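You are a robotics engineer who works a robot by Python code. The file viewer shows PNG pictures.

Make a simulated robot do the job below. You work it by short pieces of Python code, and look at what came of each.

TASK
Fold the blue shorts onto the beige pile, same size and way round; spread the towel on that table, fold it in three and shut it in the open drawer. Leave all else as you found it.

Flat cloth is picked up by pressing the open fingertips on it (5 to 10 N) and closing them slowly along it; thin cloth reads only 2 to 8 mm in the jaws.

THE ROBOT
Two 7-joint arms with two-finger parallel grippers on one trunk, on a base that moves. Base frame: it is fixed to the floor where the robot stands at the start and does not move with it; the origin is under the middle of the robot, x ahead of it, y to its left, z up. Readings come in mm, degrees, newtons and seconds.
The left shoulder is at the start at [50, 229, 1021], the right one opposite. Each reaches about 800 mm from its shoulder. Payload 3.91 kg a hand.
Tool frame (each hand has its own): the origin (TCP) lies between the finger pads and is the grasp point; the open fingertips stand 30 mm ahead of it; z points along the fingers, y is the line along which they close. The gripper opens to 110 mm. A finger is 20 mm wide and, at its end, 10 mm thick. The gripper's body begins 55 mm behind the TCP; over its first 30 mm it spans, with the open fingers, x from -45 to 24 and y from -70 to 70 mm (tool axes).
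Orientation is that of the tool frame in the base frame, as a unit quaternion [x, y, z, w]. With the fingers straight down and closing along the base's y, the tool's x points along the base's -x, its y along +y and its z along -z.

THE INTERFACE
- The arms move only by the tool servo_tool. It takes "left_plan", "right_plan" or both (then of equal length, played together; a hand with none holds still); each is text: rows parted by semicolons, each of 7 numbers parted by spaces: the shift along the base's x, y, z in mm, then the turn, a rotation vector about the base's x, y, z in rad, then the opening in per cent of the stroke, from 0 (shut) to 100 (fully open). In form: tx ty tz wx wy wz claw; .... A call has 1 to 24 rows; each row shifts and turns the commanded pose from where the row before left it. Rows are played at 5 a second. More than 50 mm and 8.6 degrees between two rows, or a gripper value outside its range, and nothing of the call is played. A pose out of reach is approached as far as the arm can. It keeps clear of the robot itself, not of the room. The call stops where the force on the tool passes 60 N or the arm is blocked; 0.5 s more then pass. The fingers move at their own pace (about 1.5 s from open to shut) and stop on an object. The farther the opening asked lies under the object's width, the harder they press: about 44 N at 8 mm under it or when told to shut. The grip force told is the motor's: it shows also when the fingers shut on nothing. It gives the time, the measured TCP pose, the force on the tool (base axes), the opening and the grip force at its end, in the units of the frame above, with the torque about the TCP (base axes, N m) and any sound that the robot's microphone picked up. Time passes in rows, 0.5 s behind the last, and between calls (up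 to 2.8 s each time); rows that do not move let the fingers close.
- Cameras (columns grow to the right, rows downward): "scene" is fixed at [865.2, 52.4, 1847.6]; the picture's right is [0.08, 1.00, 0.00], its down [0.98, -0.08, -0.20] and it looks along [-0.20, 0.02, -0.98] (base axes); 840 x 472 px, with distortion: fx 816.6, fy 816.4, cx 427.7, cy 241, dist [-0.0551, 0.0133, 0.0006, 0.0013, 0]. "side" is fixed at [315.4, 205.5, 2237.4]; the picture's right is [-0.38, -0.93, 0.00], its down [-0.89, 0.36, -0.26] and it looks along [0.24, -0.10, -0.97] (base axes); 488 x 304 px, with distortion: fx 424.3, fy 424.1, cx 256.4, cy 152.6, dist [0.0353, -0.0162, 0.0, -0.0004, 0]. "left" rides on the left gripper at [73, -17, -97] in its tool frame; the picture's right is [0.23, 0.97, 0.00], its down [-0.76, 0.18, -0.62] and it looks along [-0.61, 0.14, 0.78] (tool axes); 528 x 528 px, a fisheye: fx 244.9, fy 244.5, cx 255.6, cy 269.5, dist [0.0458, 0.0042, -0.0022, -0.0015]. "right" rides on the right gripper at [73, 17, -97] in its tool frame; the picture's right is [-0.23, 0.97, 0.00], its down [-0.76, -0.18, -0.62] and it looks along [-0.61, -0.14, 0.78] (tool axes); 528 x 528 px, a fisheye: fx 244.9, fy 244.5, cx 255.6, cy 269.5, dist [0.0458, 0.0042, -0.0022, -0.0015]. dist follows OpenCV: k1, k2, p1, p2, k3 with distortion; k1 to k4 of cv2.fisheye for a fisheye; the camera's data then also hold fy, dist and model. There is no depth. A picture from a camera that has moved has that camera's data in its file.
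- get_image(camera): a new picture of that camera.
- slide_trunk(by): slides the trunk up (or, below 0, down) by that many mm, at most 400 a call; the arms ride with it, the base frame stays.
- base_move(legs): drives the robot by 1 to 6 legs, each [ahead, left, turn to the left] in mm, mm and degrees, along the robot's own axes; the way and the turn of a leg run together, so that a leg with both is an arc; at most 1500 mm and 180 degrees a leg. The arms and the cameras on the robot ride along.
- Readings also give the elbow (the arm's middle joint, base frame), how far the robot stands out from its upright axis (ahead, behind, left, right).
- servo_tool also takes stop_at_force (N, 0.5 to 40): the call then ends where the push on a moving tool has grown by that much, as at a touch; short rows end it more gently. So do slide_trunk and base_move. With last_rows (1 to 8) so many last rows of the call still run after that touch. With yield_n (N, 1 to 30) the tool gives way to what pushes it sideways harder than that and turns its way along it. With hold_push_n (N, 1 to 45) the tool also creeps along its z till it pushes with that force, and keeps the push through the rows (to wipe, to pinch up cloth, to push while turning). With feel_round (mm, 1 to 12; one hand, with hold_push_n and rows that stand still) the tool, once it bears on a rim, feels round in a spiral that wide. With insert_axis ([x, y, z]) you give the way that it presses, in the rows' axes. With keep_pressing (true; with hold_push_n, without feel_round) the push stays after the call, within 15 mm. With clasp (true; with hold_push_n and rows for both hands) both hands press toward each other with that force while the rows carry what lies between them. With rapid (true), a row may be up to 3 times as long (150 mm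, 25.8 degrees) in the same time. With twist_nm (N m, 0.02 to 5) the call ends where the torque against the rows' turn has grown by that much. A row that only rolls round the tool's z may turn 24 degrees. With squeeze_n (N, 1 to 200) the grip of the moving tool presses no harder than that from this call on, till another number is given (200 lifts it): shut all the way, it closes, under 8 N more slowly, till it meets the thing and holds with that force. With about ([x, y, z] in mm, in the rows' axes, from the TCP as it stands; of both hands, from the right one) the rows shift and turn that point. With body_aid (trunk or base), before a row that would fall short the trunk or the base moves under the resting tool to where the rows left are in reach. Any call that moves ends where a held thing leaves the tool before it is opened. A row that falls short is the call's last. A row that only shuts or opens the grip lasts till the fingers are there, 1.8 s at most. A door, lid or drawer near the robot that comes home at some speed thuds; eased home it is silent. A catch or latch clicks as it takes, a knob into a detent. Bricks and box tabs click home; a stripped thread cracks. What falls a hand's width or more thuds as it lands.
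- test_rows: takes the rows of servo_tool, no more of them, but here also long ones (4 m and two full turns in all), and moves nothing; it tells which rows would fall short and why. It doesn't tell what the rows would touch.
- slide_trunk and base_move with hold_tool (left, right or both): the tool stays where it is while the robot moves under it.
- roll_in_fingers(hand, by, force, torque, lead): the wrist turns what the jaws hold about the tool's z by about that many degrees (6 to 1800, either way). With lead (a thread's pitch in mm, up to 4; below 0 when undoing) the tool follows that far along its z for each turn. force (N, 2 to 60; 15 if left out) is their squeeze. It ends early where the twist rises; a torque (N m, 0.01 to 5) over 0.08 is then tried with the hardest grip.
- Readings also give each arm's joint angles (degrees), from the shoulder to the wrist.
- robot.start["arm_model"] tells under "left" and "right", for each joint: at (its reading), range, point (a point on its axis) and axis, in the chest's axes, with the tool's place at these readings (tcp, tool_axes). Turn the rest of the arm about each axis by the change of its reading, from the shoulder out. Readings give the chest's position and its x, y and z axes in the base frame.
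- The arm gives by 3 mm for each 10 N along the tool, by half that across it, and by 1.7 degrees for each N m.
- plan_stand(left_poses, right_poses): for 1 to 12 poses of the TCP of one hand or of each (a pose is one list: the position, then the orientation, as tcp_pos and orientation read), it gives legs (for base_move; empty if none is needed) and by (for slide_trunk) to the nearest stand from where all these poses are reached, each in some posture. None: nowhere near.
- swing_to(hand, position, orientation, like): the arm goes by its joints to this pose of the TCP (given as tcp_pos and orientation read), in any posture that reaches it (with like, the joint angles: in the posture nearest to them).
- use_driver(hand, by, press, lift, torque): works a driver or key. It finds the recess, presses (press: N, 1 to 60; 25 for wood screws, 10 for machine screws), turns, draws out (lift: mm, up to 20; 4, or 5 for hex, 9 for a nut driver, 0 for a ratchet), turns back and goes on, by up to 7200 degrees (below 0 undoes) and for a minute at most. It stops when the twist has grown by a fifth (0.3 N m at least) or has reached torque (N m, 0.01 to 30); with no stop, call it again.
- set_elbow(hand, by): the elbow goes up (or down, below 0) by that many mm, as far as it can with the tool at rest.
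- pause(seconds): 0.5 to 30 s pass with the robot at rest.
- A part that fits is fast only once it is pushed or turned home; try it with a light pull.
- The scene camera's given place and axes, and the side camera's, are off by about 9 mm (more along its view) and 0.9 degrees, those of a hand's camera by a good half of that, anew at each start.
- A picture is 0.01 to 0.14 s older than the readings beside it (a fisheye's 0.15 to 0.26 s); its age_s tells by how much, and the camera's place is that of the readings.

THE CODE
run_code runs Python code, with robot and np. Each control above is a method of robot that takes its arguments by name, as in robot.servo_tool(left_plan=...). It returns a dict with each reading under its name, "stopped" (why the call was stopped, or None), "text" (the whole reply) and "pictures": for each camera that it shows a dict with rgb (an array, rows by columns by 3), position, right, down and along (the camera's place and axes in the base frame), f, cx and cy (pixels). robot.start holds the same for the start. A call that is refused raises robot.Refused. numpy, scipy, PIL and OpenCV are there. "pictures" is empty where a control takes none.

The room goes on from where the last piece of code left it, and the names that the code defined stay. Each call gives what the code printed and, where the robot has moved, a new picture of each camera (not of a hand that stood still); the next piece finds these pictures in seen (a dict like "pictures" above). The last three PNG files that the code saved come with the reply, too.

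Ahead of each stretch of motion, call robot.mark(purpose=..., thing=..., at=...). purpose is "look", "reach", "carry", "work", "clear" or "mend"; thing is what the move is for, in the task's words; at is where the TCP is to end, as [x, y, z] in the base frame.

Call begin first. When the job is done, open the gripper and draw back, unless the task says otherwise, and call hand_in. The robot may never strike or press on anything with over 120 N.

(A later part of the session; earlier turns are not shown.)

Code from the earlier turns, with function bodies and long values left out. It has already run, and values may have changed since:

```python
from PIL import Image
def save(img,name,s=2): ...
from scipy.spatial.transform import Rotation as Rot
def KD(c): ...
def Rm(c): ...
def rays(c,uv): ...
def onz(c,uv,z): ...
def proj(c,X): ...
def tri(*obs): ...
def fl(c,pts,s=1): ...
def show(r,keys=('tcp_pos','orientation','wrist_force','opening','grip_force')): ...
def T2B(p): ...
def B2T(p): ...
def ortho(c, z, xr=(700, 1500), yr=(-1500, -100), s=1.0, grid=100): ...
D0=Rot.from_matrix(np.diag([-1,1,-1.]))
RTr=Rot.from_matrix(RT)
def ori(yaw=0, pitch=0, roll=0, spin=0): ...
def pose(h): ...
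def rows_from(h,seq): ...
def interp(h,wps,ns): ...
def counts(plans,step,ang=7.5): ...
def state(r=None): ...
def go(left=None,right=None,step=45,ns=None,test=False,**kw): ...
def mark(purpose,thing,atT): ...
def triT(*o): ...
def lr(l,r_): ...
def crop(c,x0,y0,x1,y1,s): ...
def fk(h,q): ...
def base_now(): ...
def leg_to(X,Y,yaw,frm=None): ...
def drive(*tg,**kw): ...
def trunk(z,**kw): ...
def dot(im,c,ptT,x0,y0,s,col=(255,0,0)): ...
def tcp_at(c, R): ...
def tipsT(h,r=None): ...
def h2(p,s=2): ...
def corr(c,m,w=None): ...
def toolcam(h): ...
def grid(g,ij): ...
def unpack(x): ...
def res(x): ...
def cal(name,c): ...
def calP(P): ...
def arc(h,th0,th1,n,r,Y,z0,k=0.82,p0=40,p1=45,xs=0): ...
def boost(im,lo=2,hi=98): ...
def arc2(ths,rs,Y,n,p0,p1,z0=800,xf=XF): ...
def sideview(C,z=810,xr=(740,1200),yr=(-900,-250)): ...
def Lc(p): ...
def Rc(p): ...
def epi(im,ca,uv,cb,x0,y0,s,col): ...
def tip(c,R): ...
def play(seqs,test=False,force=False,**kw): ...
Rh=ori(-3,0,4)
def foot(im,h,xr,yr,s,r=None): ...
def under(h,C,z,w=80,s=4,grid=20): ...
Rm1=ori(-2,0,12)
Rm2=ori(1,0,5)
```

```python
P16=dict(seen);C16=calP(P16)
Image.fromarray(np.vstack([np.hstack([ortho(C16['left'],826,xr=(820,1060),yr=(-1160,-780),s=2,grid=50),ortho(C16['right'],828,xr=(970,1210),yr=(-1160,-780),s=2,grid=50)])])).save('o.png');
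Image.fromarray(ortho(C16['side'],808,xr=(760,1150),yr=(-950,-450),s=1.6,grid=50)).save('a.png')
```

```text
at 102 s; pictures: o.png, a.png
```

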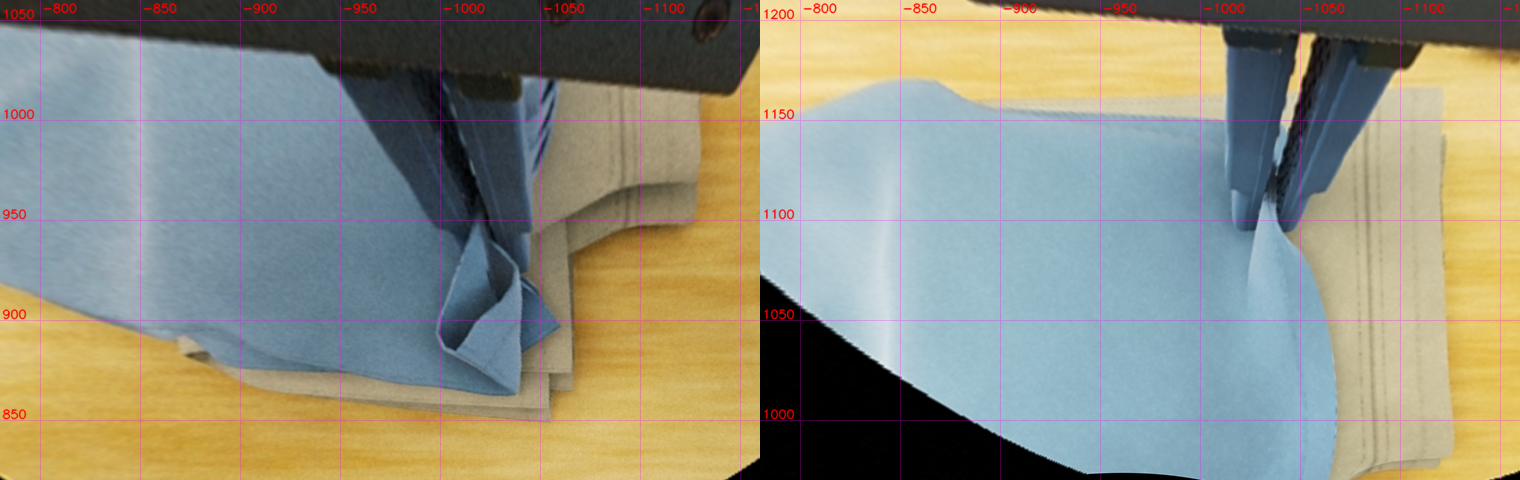

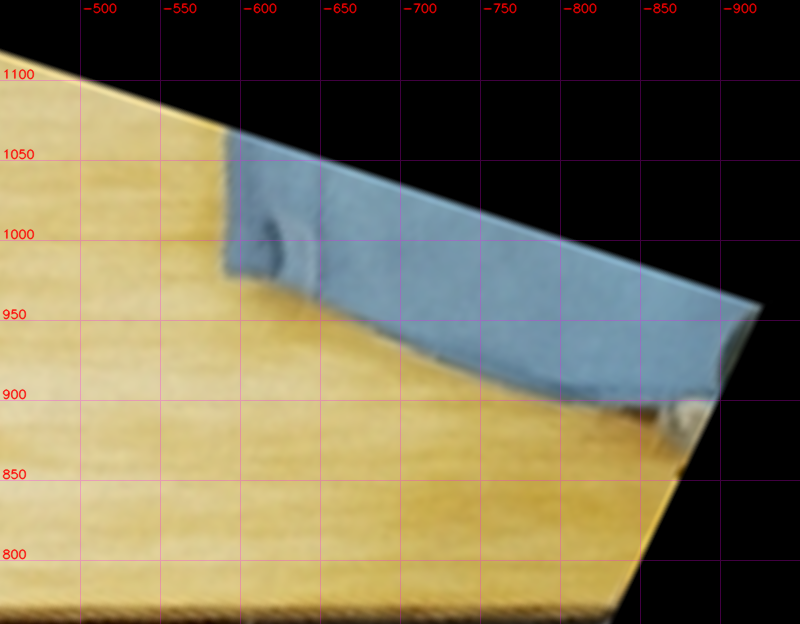

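```python
mark('clear','blue shorts',(1090,-1030,910))
R0=ori(1,0,0)
r=go(left=[(tip((928,-1035,840),Rm2),Rm2,12),(tip((928,-1045,841),R0),R0,32),(tip((928,-1045,841),R0),R0,32),(tip((920,-1035,885),R0),R0,40)],
     right=[(tip((1099,-1035,843),Rm2),Rm2,14),(tip((1099,-1045,844),R0),R0,32),(tip((1099,-1045,844),R0),R0,32),(tip((1099,-1035,888),R0),R0,40)],ns=[2,3,1,3])
```

```text
stopped: None t 104.8 base [ 492.1 -868.8] -3.9 chest z 1054.0
 left: T[  920.1 -1034.2   913.7] z-axis[  -1.   -1. -100.] y-axis[ -2. 100.  -1.] F[0.2 0.2 0.2] open 44.2 grip 0.1 q[ 94. -16. -85.  60.  91. -95.  77.] elbow[ 831. -747. 1074.]
 right: T[ 1099.  -1034.9   917.2] z-axis[  -0.    1. -100.] y-axis[ -2. 100.   1.] F[-0.   0.1  0. ] open 43.9 grip 0.0 q[ 103.   18. -108.   52.  -71.   87. -150.] elbow[  834. -1177.  1117.]
  ["left joints allow a turn about the tool's z of: [240.0, -90.0]", "right joints allow a turn about the tool's z of: [330.0, -20.0]"]
at 105 s; pictures: scene, right, left, side
```

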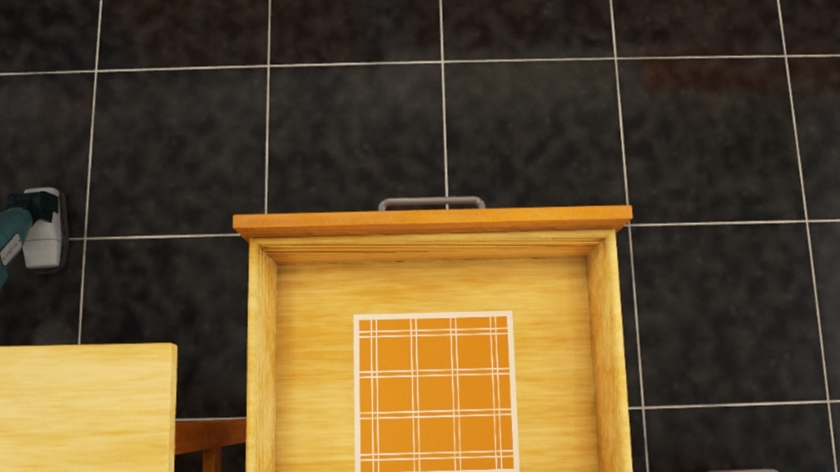

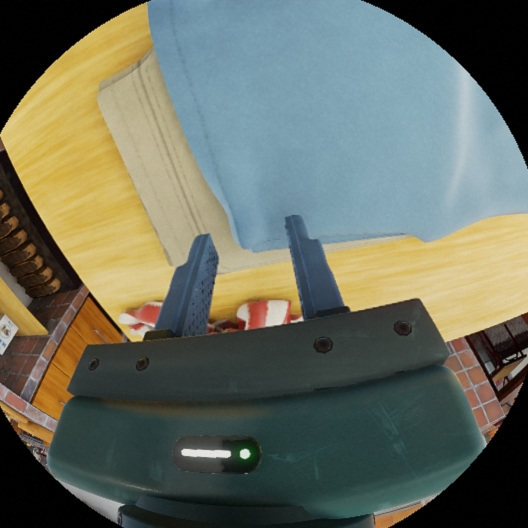

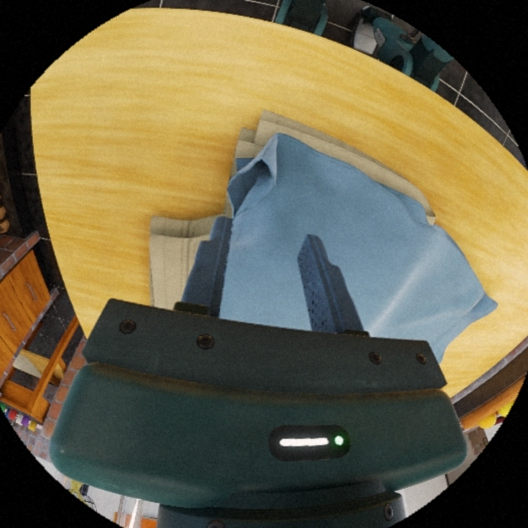

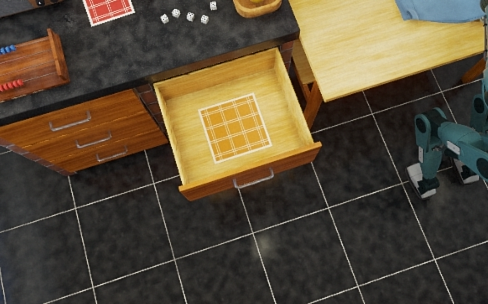

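```python
P17=dict(seen);C17=calP(P17)
Image.fromarray(crop(P17['left'],190,100,350,240,7)).save('a.png')
Image.fromarray(np.hstack([ortho(C17['left'],832,xr=(820,1060),yr=(-1160,-780),s=2,grid=50),ortho(C17['right'],832,xr=(970,1210),yr=(-1160,-780),s=2,grid=50)])).save('o.png')
for p in [(277,135),(274,178),(262,160),(231,185),(236,212)]:
    print(p,[B2T(onz(C17['left'],[p],z))[0].round().tolist() for z in (835,850,865)])
```

```text
(277, 135) [[864.0, -1040.0, 835.0], [862.0, -1041.0, 850.0], [860.0, -1043.0, 865.0]]
(274, 178) [[895.0, -1033.0, 835.0], [891.0, -1035.0, 850.0], [886.0, -1038.0, 865.0]]
(262, 160) [[884.0, -1045.0, 835.0], [881.0, -1046.0, 850.0], [877.0, -1048.0, 865.0]]
(231, 185) [[908.0, -1063.0, 835.0], [903.0, -1063.0, 850.0], [897.0, -1062.0, 865.0]]
(236, 212) [[929.0, -1055.0, 835.0], [922.0, -1055.0, 850.0], [915.0, -1056.0, 865.0]]
at 105 s; pictures: a.png, o.png
```

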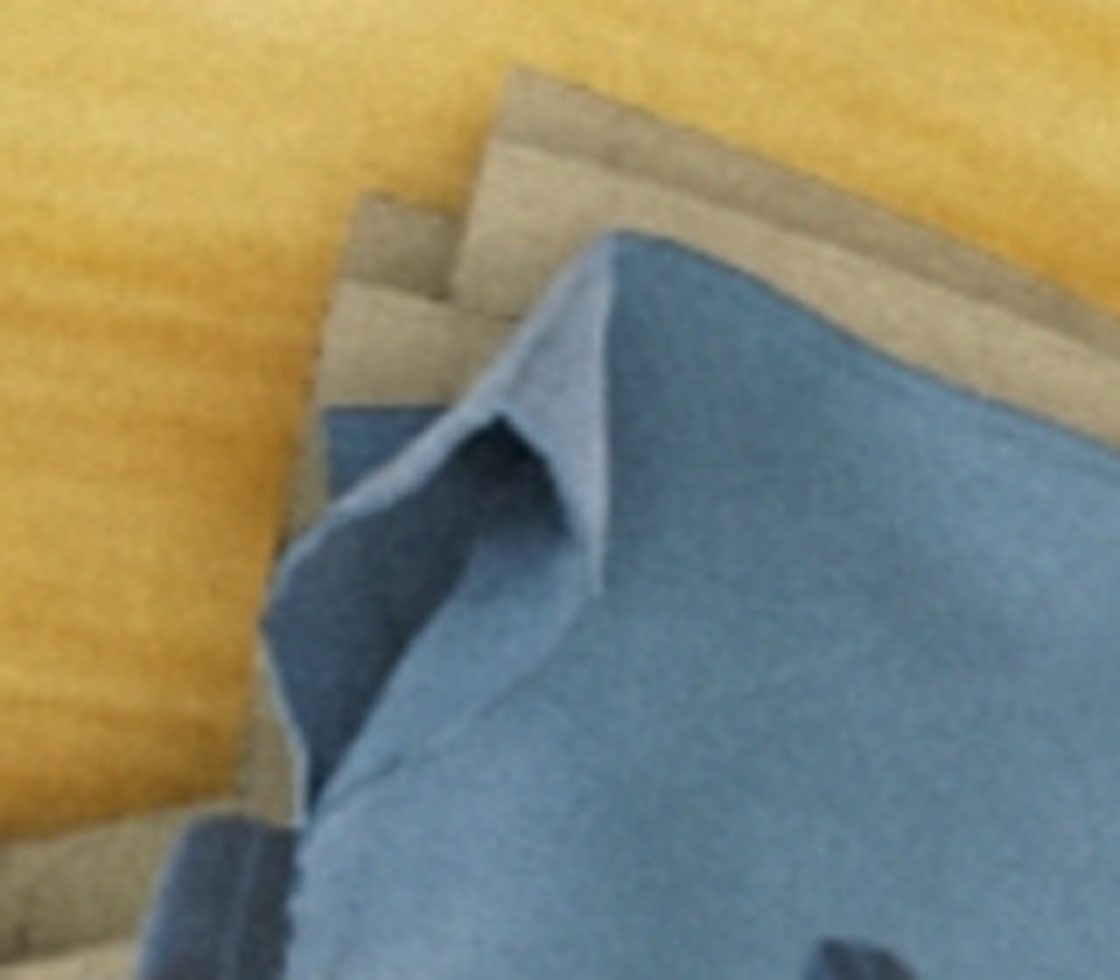

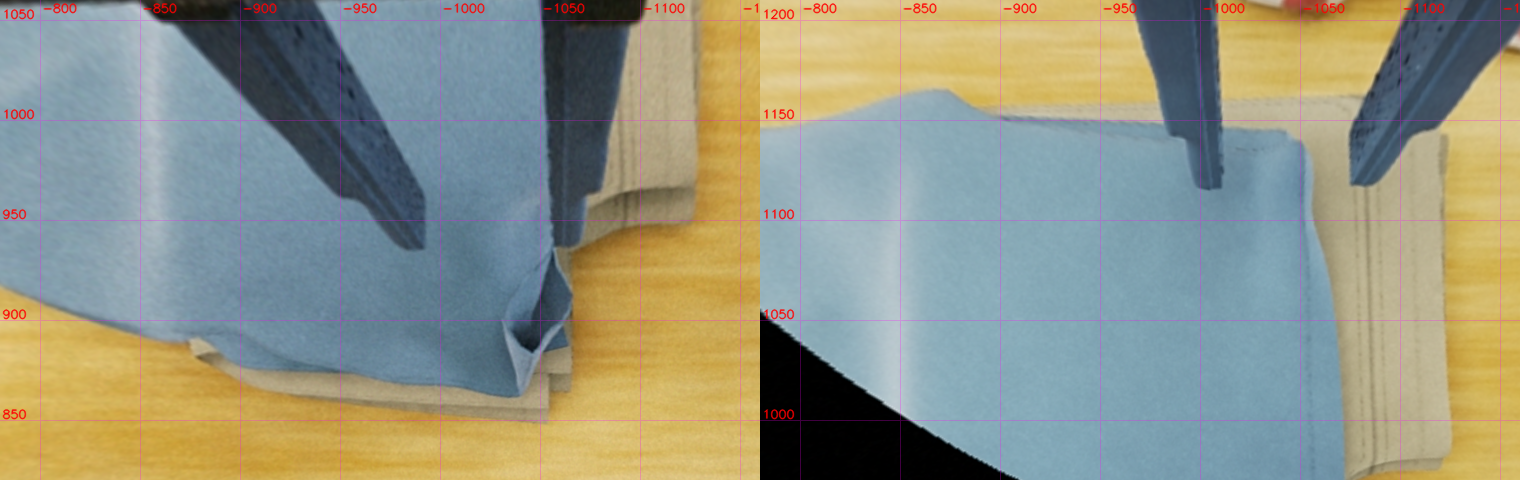

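```python
mark('mend','blue shorts',(850,-1068,870))
Rs=ori(1,0,-6)
r=go(left=[(tip((920,-1022,862),Rs),Rs,6),(tip((918,-1022,841),Rs),Rs,4),(tip((850,-1068,838),Rs),Rs,4),(tip((850,-1060,895),Rs),Rs,30)],ns=[3,2,8,3])
```

```text
stopped: None t 108.4 base [ 492.1 -868.8] -3.9 chest z 1052.9
 left: T[  850.1 -1057.3   924.5] z-axis[  0. -10. -99.] y-axis[ -2.  99. -10.] F[0.3 0.1 0.1] open 33.0 grip 0.1 q[ 94. -15. -82.  75.  92. -91.  92.] elbow[ 833. -740. 1075.]
 right: T[ 1098.9 -1034.8   916.8] z-axis[  -0.    0. -100.] y-axis[ -2. 100.   0.] F[0.3 0.2 0.1] open 43.9 grip 0.1 q[ 103.   18. -108.   52.  -71.   87. -150.] elbow[  834. -1177.  1116.]
  ["left joints allow a turn about the tool's z of: [260.0, -80.0]"]
at 108 s; pictures: scene, left, side
```

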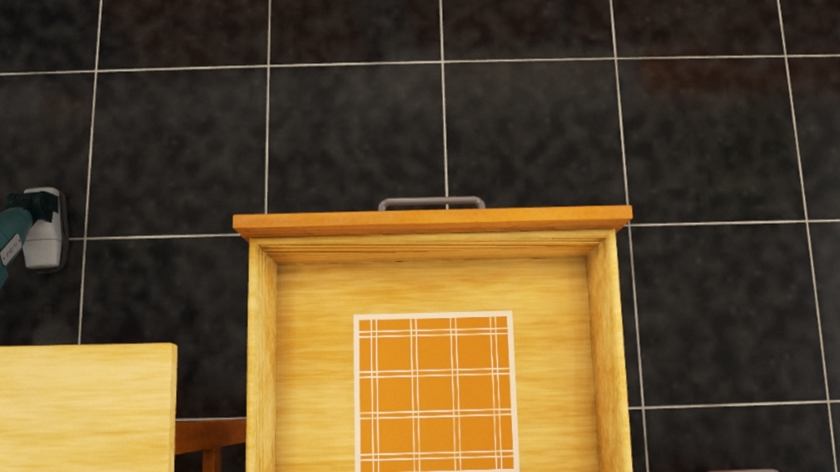

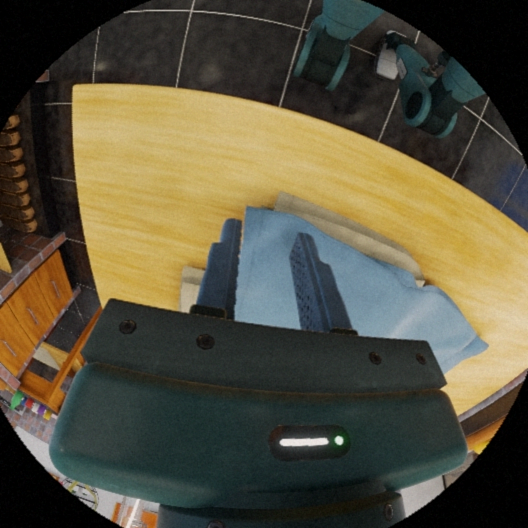

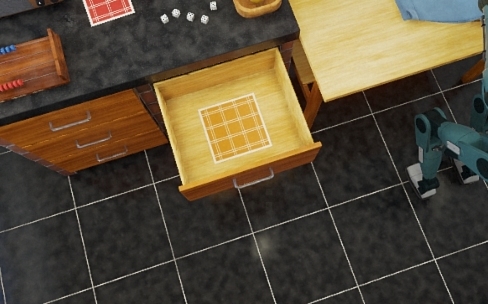

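```python
def orx(roll=0,pitch=0,yaw=0): # pitch first, then lean about the table's X
    return RTr*Rot.from_euler('z',yaw,degrees=True)*Rot.from_euler('x',roll,degrees=True)*Rot.from_euler('y',-pitch,degrees=True)*D0
mark('reach','blue shorts',(1135,-603,870))
drive((535,-615,0))
RLw=orx(-3,25);RRw=orx(-3,2)
r=go(left=[(tcp_at((1000,-606,850),RLw),RLw,46)],right=[(tcp_at((1132,-603,852),RRw),RRw,44)])
```

```text
[[42.9, 253.8, 0.0]]
stopped: None t 111.3 base [ 528.9 -611.6] -3.8 chest z 1053.1
 left: T[ 891.9 -803.7  923.9] z-axis[  0. -10. -99.] y-axis[ -2.  99. -10.] F[0.3 0.1 0.2] open 33.0 grip 0.0 q[ 94. -15. -83.  76.  92. -91.  92.] elbow[ 876. -487. 1075.]
 right: T[1141.3 -781.5  917. ] z-axis[  -0.    0. -100.] y-axis[ -2. 100.   0.] F[ 0.1  0.  -0.2] open 43.9 grip 0.1 q[ 103.   18. -108.   52.  -71.   87. -150.] elbow[ 876. -924. 1116.]
stopped: None t 113.6 base [ 528.9 -611.3] -3.8 chest z 1055.0
 left: T[ 995.9 -605.1  881.8] z-axis[ 42.  -5. -90.] y-axis[  0. 100.  -5.] F[0.2 0.1 0.2] open 51.0 grip 0.0 q[ 94.  20. -94. 107.  67. -82.  90.] elbow[ 879. -298. 1073.]
 right: T[1133.1 -601.6  882.1] z-axis[   3.   -5. -100.] y-axis[ -0. 100.  -5.] F[-0.4 -0.1 -0.1] open 47.1 grip 0.0 q[  96.  -11. -108.   29.  -74.   87. -141.] elbow[ 881. -765. 1083.]
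  ["left joints allow a turn about the tool's z of: [260.0, -110.0]", "right joints allow a turn about the tool's z of: [310.0, -30.0]"]
at 114 s; pictures: scene, right, left, side
```

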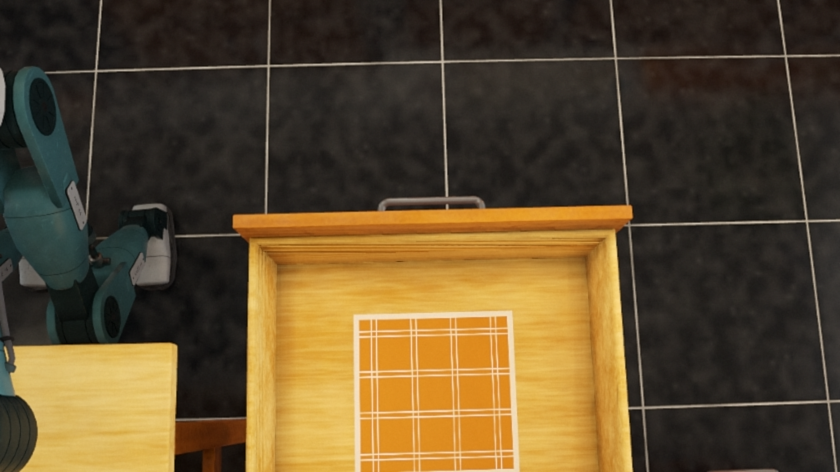

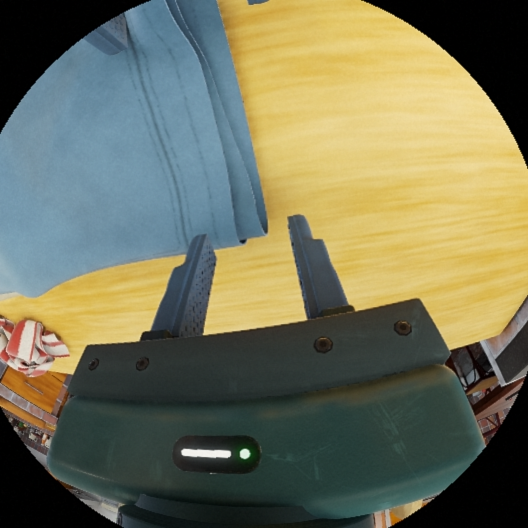

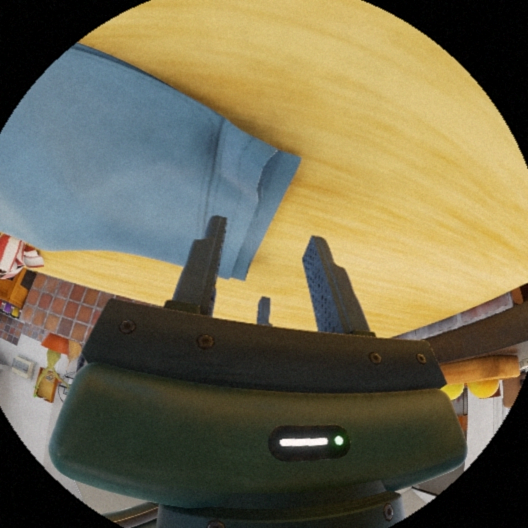

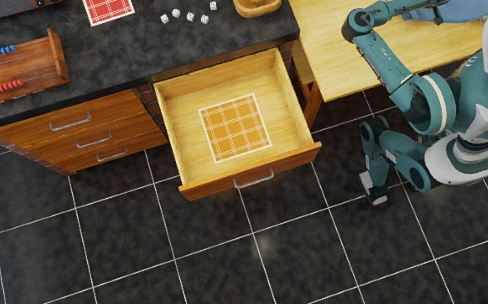

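```python
P18=dict(seen);C18=calP(P18)
xr=(930,1200);yr=(-720,-540)
ims=[]
for h in ('left','right'):
    im=ortho(C18[h],808,xr=xr,yr=yr,s=3.5,grid=20);foot(im,'left',xr,yr,3.5);foot(im,'right',xr,yr,3.5);ims.append(im)
Image.fromarray(np.hstack(ims)).save('o.png')
print('fold end',triT((C18['left'],(245,280.5)),(C18['right'],(267,235))))
```

```text
fold end (array([1155.1, -599.3,  818.7]), [2.9, 2.9])
at 114 s; pictures: o.png
```

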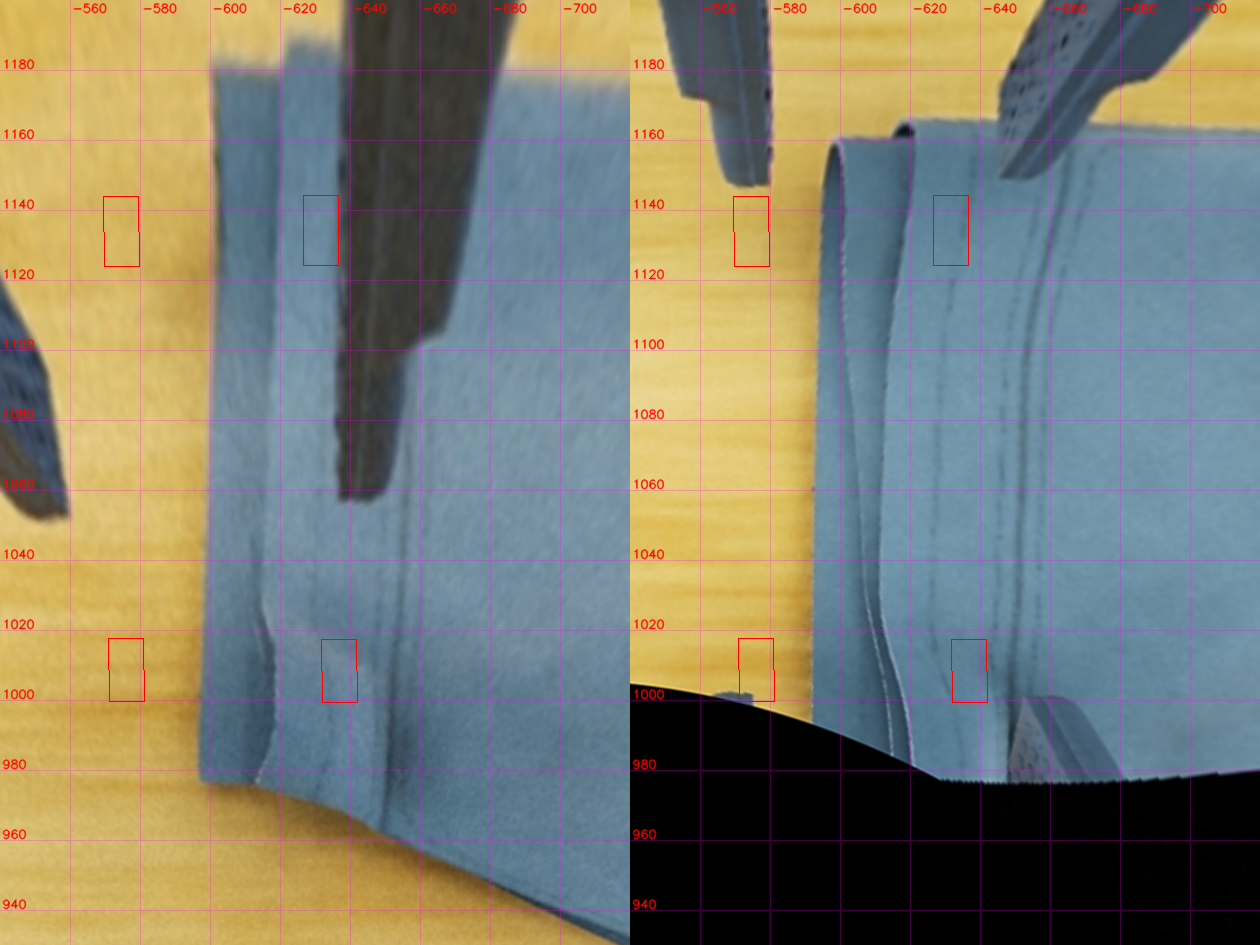

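```python
go(left=[(tcp_at((998,-608,807),RLw),RLw,45)],right=[(tcp_at((1130,-609,810),RRw),RRw,43)],step=11)
pl,Rl=pose('left');pr,Rr=pose('right')
r=go(left=[(None,None,45),(pl+[1,-20,0],None,0),(None,None,0)],right=[(None,None,43),(pr+[-2,-19,0],None,0),(None,None,0)],ns=[5,10,4],hold_push_n=7)
for h in ('left','right'): print(h,tipsT(h)[[0,3]])
```

```text
stopped: None t 114.9 base [ 528.9 -611.3] -3.8 chest z 1055.0
 left: T[ 994.9 -606.   838.7] z-axis[ 42.  -5. -90.] y-axis[  0. 100.  -5.] F[0.1 0.3 0.6] open 51.0 grip 0.0 q[ 89.  20. -97. 107.  62. -80.  92.] elbow[ 881. -301. 1048.]
 right: T[1130.9 -606.6  840.2] z-axis[   4.   -6. -100.] y-axis[ -0. 100.  -6.] F[-0.5  0.3  0.5] open 47.1 grip 0.0 q[  93.  -10. -109.   32.  -76.   83. -140.] elbow[ 885. -774. 1064.]
  ["left joints allow a turn about the tool's z of: [270.0, -120.0]", "right joints allow a turn about the tool's z of: [310.0, -30.0]"]
stopped: None t 118.9 base [ 528.9 -611.3] -3.8 chest z 1055.3
 left: T[ 999.7 -625.7  834.2] z-axis[ 43.  -5. -90.] y-axis[ -0. 100.  -6.] F[0.  2.2 7.5] open 6.0 grip 12.9 q[ 88.  16. -97. 103.  61. -80.  92.] elbow[ 885. -319. 1042.]
 right: T[1129.6 -625.4  837.6] z-axis[   4.   -6. -100.] y-axis[ -0. 100.  -6.] F[0.5 1.6 6.4] open 10.4 grip 41.6 q[  94.   -5. -109.   39.  -76.   81. -138.] elbow[ 890. -799. 1068.]
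  ["left joints allow a turn about the tool's z of: [270.0, -140.0]", "right joints allow a turn about the tool's z of: [310.0, -30.0]"]
left [[1003.5 -630.5  803. ]
 [1003.5 -624.5  802.7]]
right [[1120.8 -632.3  807.6]
 [1120.8 -622.   807. ]]
at 119 s; pictures: scene, right, left, side
```

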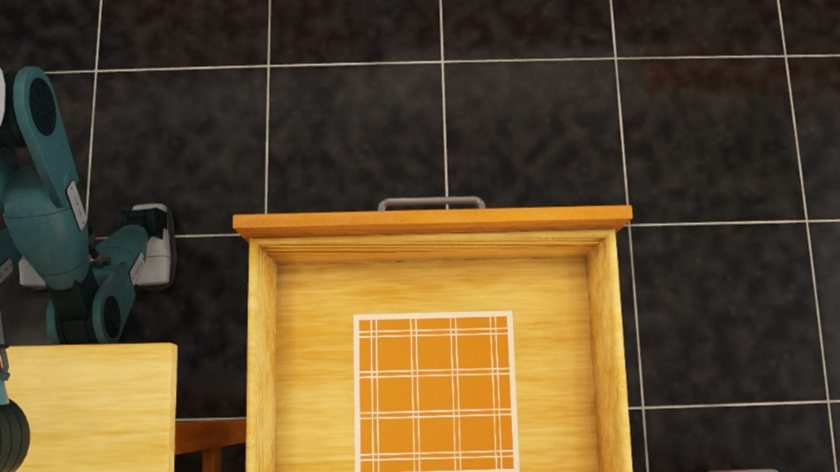

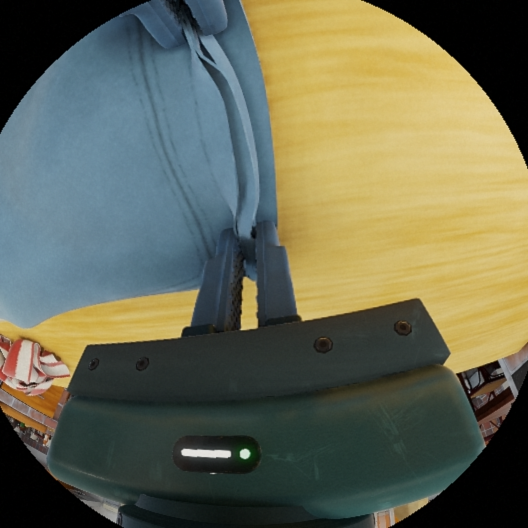

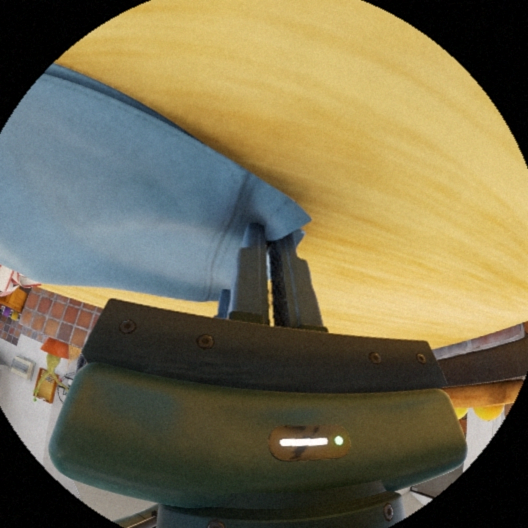

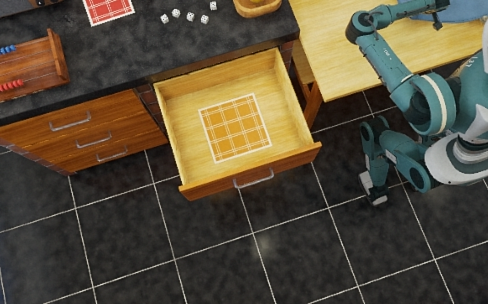

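```python
P19=dict(seen);C19=calP(P19)
Image.fromarray(np.hstack([crop(P19['right'],130,0,310,290,4),np.vstack([crop(P19['left'],210,150,340,295,4),np.zeros((580,520,3),np.uint8)])])).save('a.png')
Image.fromarray(ortho(C19['right'],800,xr=xr,yr=yr,s=3.5,grid=20)).save('o.png')
```

```text
at 119 s; pictures: a.png, o.png
```

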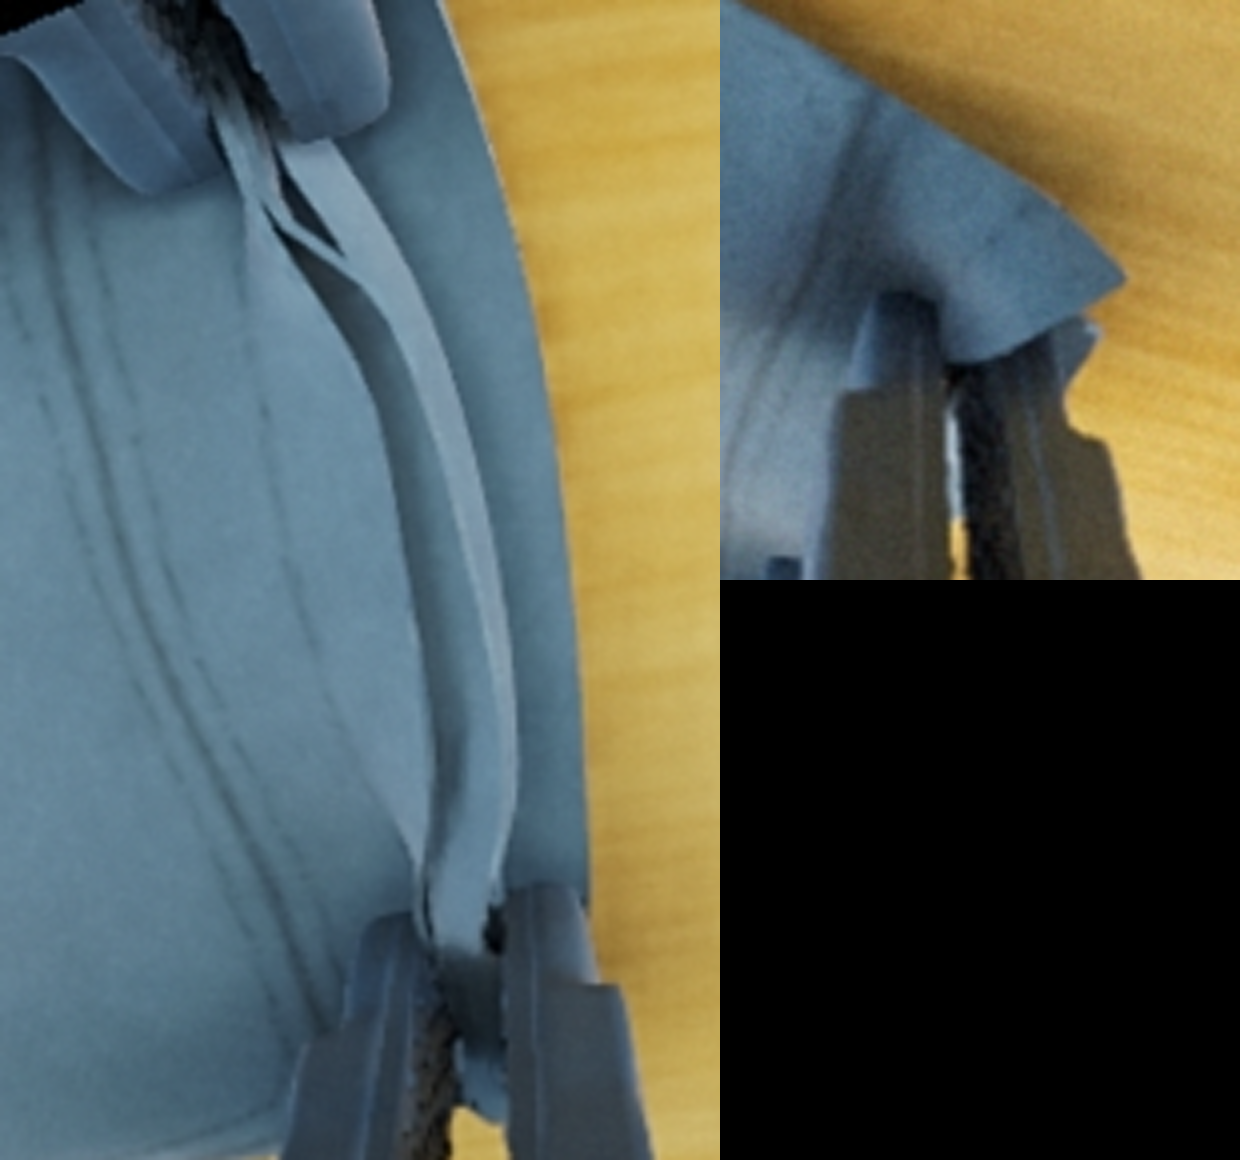

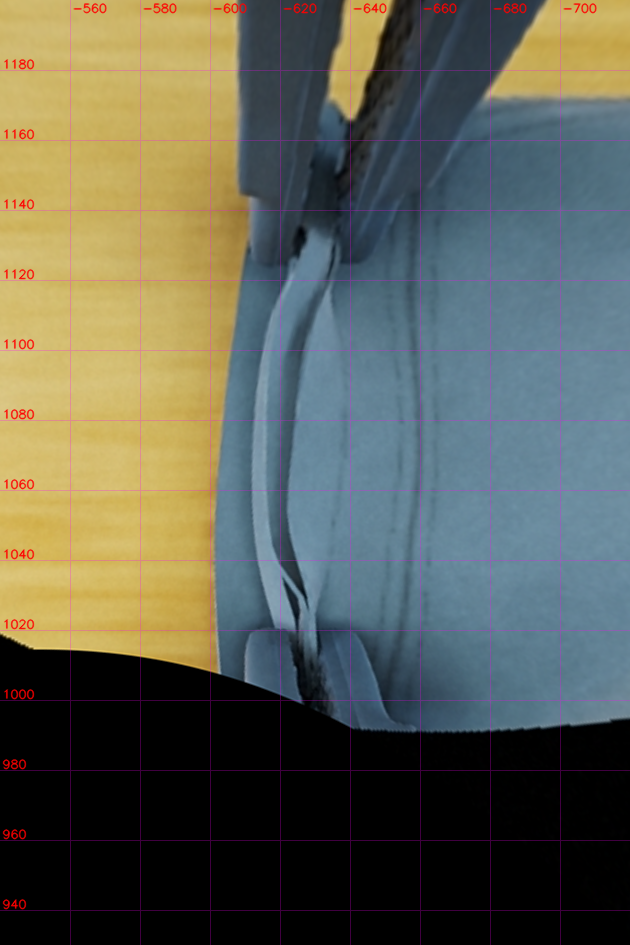

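```python
mark('work','blue shorts',(1130,-1065,875))
RL1=orx(0,25);RR1=orx(0,2)
r=go(left=[(tcp_at((1003,-632,820),RL1),RL1,0),(tcp_at((1003,-650,862),RL1),RL1,0)],right=[(tcp_at((1128,-632,824),RR1),RR1,0),(tcp_at((1128,-650,866),RR1),RR1,0)],step=12)
P20=r['pictures']
```

```text
stopped: None t 121.0 base [ 528.9 -611.3] -3.8 chest z 1055.1
 left: T[1000.3 -650.4  888.8] z-axis[ 42.   1. -91.] y-axis[  0. 100.   1.] F[ 0.3  0.2 -0.3] open 4.4 grip 43.6 q[ 93.  10. -92.  98.  68. -88.  89.] elbow[ 890. -352. 1071.]
 right: T[1129.  -651.4  892. ] z-axis[   3.    0. -100.] y-axis[ -0. 100.   0.] F[ 0.1  0.2 -0.4] open 9.6 grip 37.6 q[  99.    3. -106.   47.  -74.   84. -137.] elbow[ 889. -840. 1100.]
  ["left joints allow a turn about the tool's z of: [260.0, -100.0]", "right joints allow a turn about the tool's z of: [320.0, -30.0]"]
at 121 s; pictures: scene, right, left, side
```

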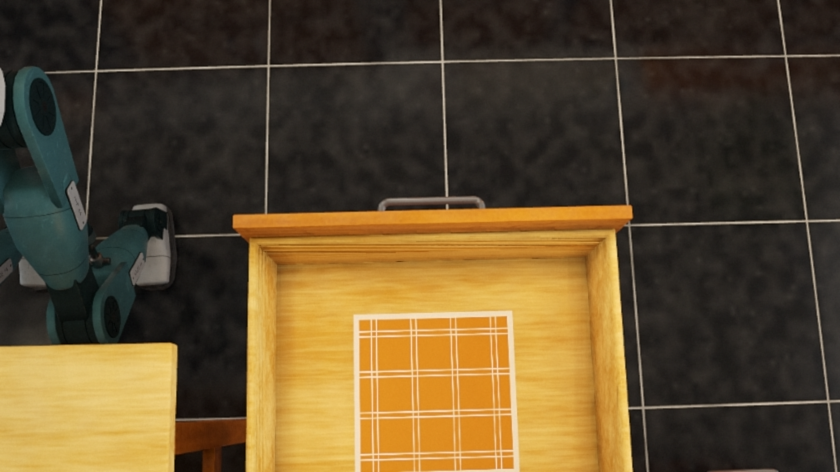

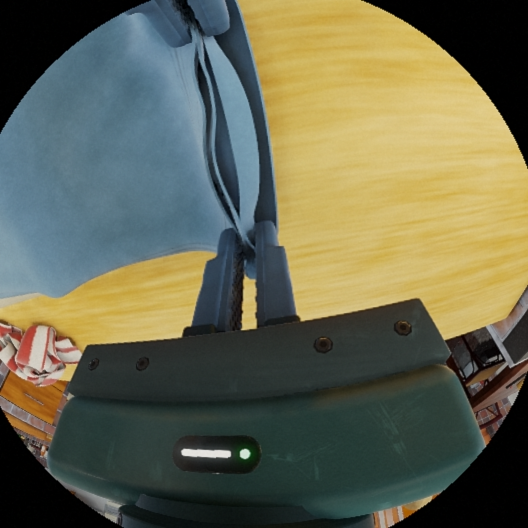

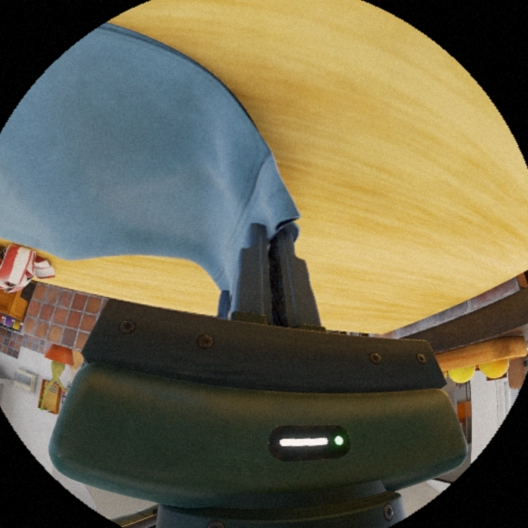

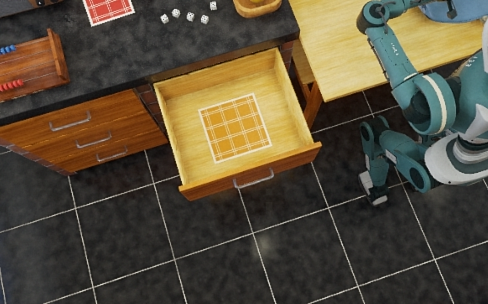

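```python
RL2=orx(24,25);RR2=orx(24,2)
r=go(left=[(tcp_at((1004,-700,940),RL2),RL2,0)],right=[(tcp_at((1129,-700,944),RR2),RR2,0)],step=20)
bx,by,_=base_now()
drive((bx+3,by-265,0))
```

```text
stopped: None t 122.7 base [ 528.9 -611.3] -3.8 chest z 1053.6
 left: T[ 999.2 -712.5  968.4] z-axis[ 42.  36. -83.] y-axis[-0. 92. 40.] F[ 0.5  0.3 -0.3] open 4.4 grip 44.0 q[ 108.  -15.  -96.   69.   81. -105.   75.] elbow[ 863. -487. 1140.]
 right: T[1130.6 -711.7  971.2] z-axis[  3.  40. -91.] y-axis[ 0. 91. 40.] F[-0.8  0.  -0.8] open 9.6 grip 37.0 q[ 101.   22.  -93.   58.  -63.   81. -144.] elbow[ 871. -945. 1109.]
  ["left joints allow a turn about the tool's z of: [240.0, -100.0]", "right joints allow a turn about the tool's z of: [330.0, -30.0]"]
[[2.8, -265.0, -0.1]]
stopped: None t 125.8 base [ 536.1 -877.9] -3.8 chest z 1053.3
 left: T[1002.1 -977.6  968. ] z-axis[ 42.  37. -83.] y-axis[-0. 91. 40.] F[ 0.4  0.5 -0.3] open 4.4 grip 44.3 q[ 108.  -15.  -96.   69.   81. -105.   75.] elbow[ 865. -753. 1140.]
 right: T[1133.1 -976.1  970.7] z-axis[  3.  40. -91.] y-axis[ 0. 91. 40.] F[-0.4  0.5 -0.6] open 9.6 grip 36.9 q[ 101.   22.  -93.   58.  -63.   81. -144.] elbow[  874. -1210.  1109.]
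at 126 s; pictures: scene, right, left, side
```

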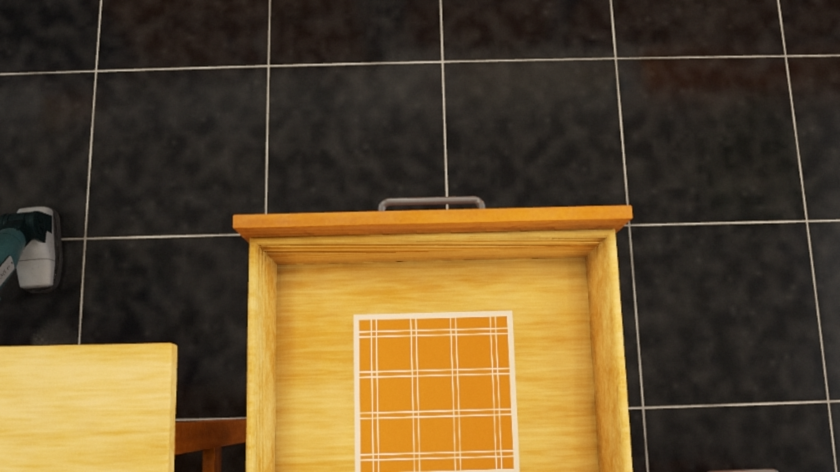

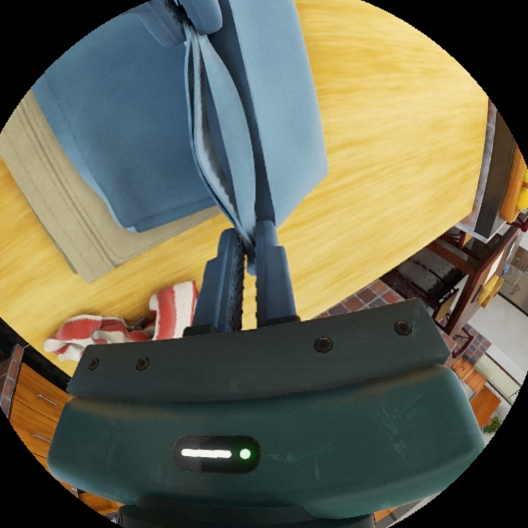

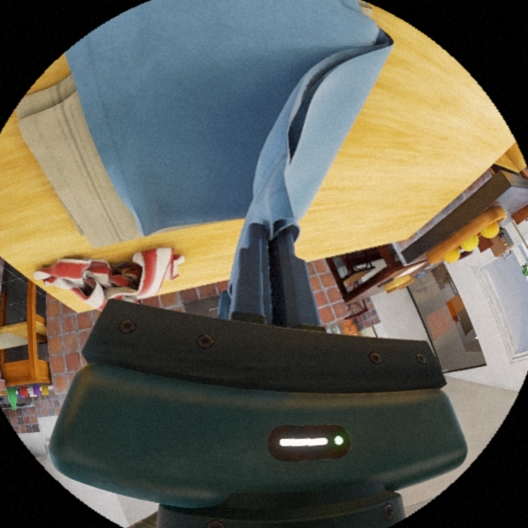

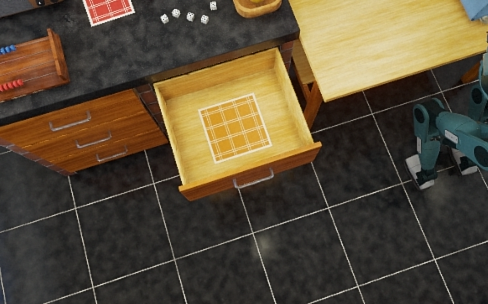

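```python
P21=dict(seen);C21=calP(P21)
for z in (825,840): print(z,B2T(onz(C21['right'],[(328,172),(296,5),(130,231),(90,283)],z)).round().tolist(),B2T(onz(C21['left'],[(394,41),(143,235)],z)).round().tolist())
drive((536,-1025,0),hold_tool='both')
RL3=orx(32,25);RR3=orx(32,2)
a=dict(left=[(tcp_at((1004,-1080,856),RL3),RL3,0)],right=[(tcp_at((1129,-1080,860),RR3),RR3,0)],step=14)
go(**a,test=True);
```

```text
825 [[1164.0, -814.0, 825.0], [968.0, -819.0, 825.0], [1141.0, -1049.0, 825.0], [1172.0, -1118.0, 825.0]] [[903.0, -829.0, 825.0], [1158.0, -1057.0, 825.0]]
840 [[1157.0, -825.0, 840.0], [974.0, -830.0, 840.0], [1135.0, -1045.0, 840.0], [1165.0, -1110.0, 840.0]] [[902.0, -845.0, 840.0], [1137.0, -1054.0, 840.0]]
[[-0.3, -147.1, -0.1]]
stopped: None t 129.4 base [  533.7 -1027.3] -3.7 chest z 1053.4
 left: T[1002.1 -977.4  967.6] z-axis[ 42.  37. -83.] y-axis[-0. 91. 41.] F[ 0.8  0.7 -0.2] open 4.4 grip 43.9 q[ 109.   13.  -97.  100.   80. -104.   78.] elbow[ 877. -751. 1149.]
 right: T[1133.4 -976.2  970.5] z-axis[  3.  40. -91.] y-axis[ 1. 91. 40.] F[-1.2  0.6 -0.5] open 9.6 grip 36.9 q[ 100.   -1.  -92.   39.  -65.   80. -139.] elbow[  889. -1231.  1108.]
TEST: every row is in reach
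at 129 s; pictures: scene, side
```

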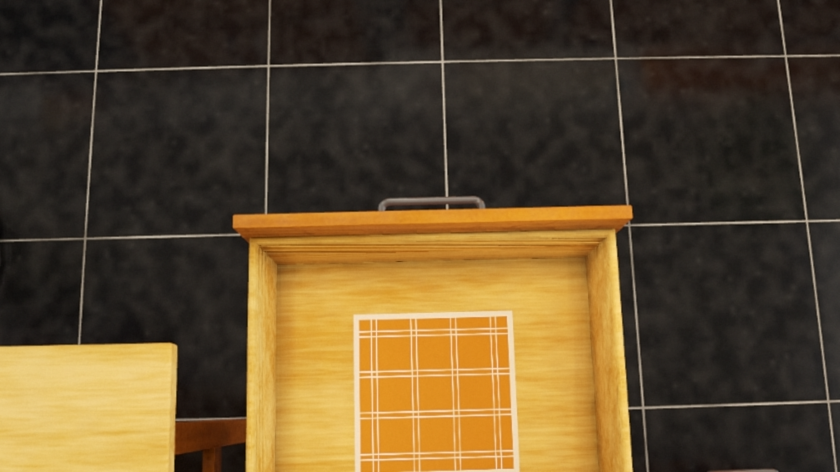

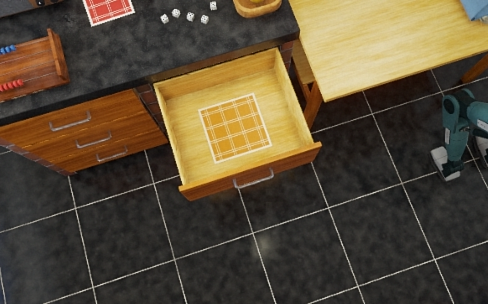

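```python
r=go(**a)
```

```text
stopped: None t 132.0 base [  533.7 -1027.4] -3.7 chest z 1053.2
 left: T[  999.5 -1096.9   882.6] z-axis[ 42.  48. -77.] y-axis[-0. 85. 53.] F[-0.2  0.8  0.5] open 4.4 grip 43.4 q[ 103.  -16. -110.   73.   81. -101.   79.] elbow[ 872. -905. 1113.]
 right: T[ 1129.6 -1094.8   885.8] z-axis[  4.  53. -85.] y-axis[-0. 85. 53.] F[-0.4  0.9  0.1] open 9.6 grip 36.7 q[  90.   24.  -90.   63.  -65.   68. -146.] elbow[  875. -1366.  1051.]
  ["left joints allow a turn about the tool's z of: [250.0, -100.0]", "right joints allow a turn about the tool's z of: [340.0, -20.0]"]
at 132 s; pictures: scene, right, left, side
```

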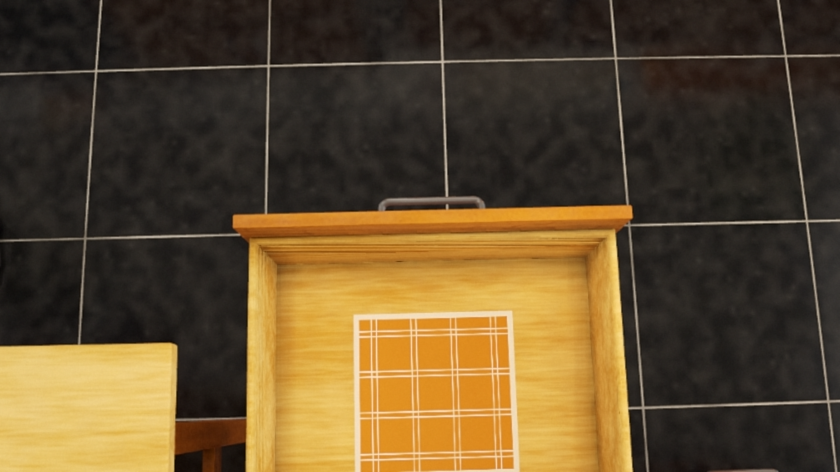

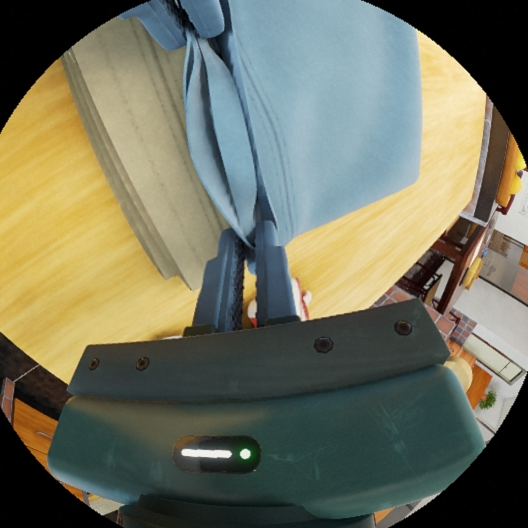

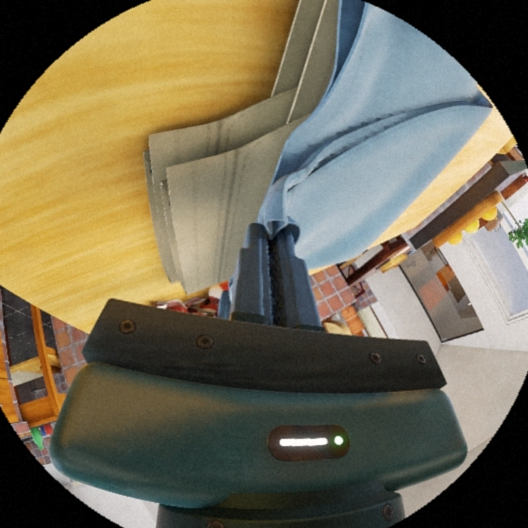

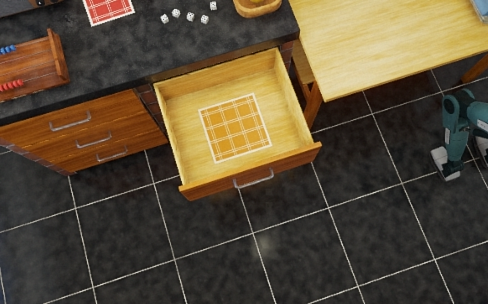

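```python
P22=dict(seen);C22=calP(P22)
Image.fromarray(np.hstack([ortho(C22['left'],840,xr=(820,1220),yr=(-1180,-780),s=1.8,grid=50),ortho(C22['right'],840,xr=(820,1220),yr=(-1180,-780),s=1.8,grid=50)])).save('o.png')
```

```text
at 132 s; pictures: o.png
```

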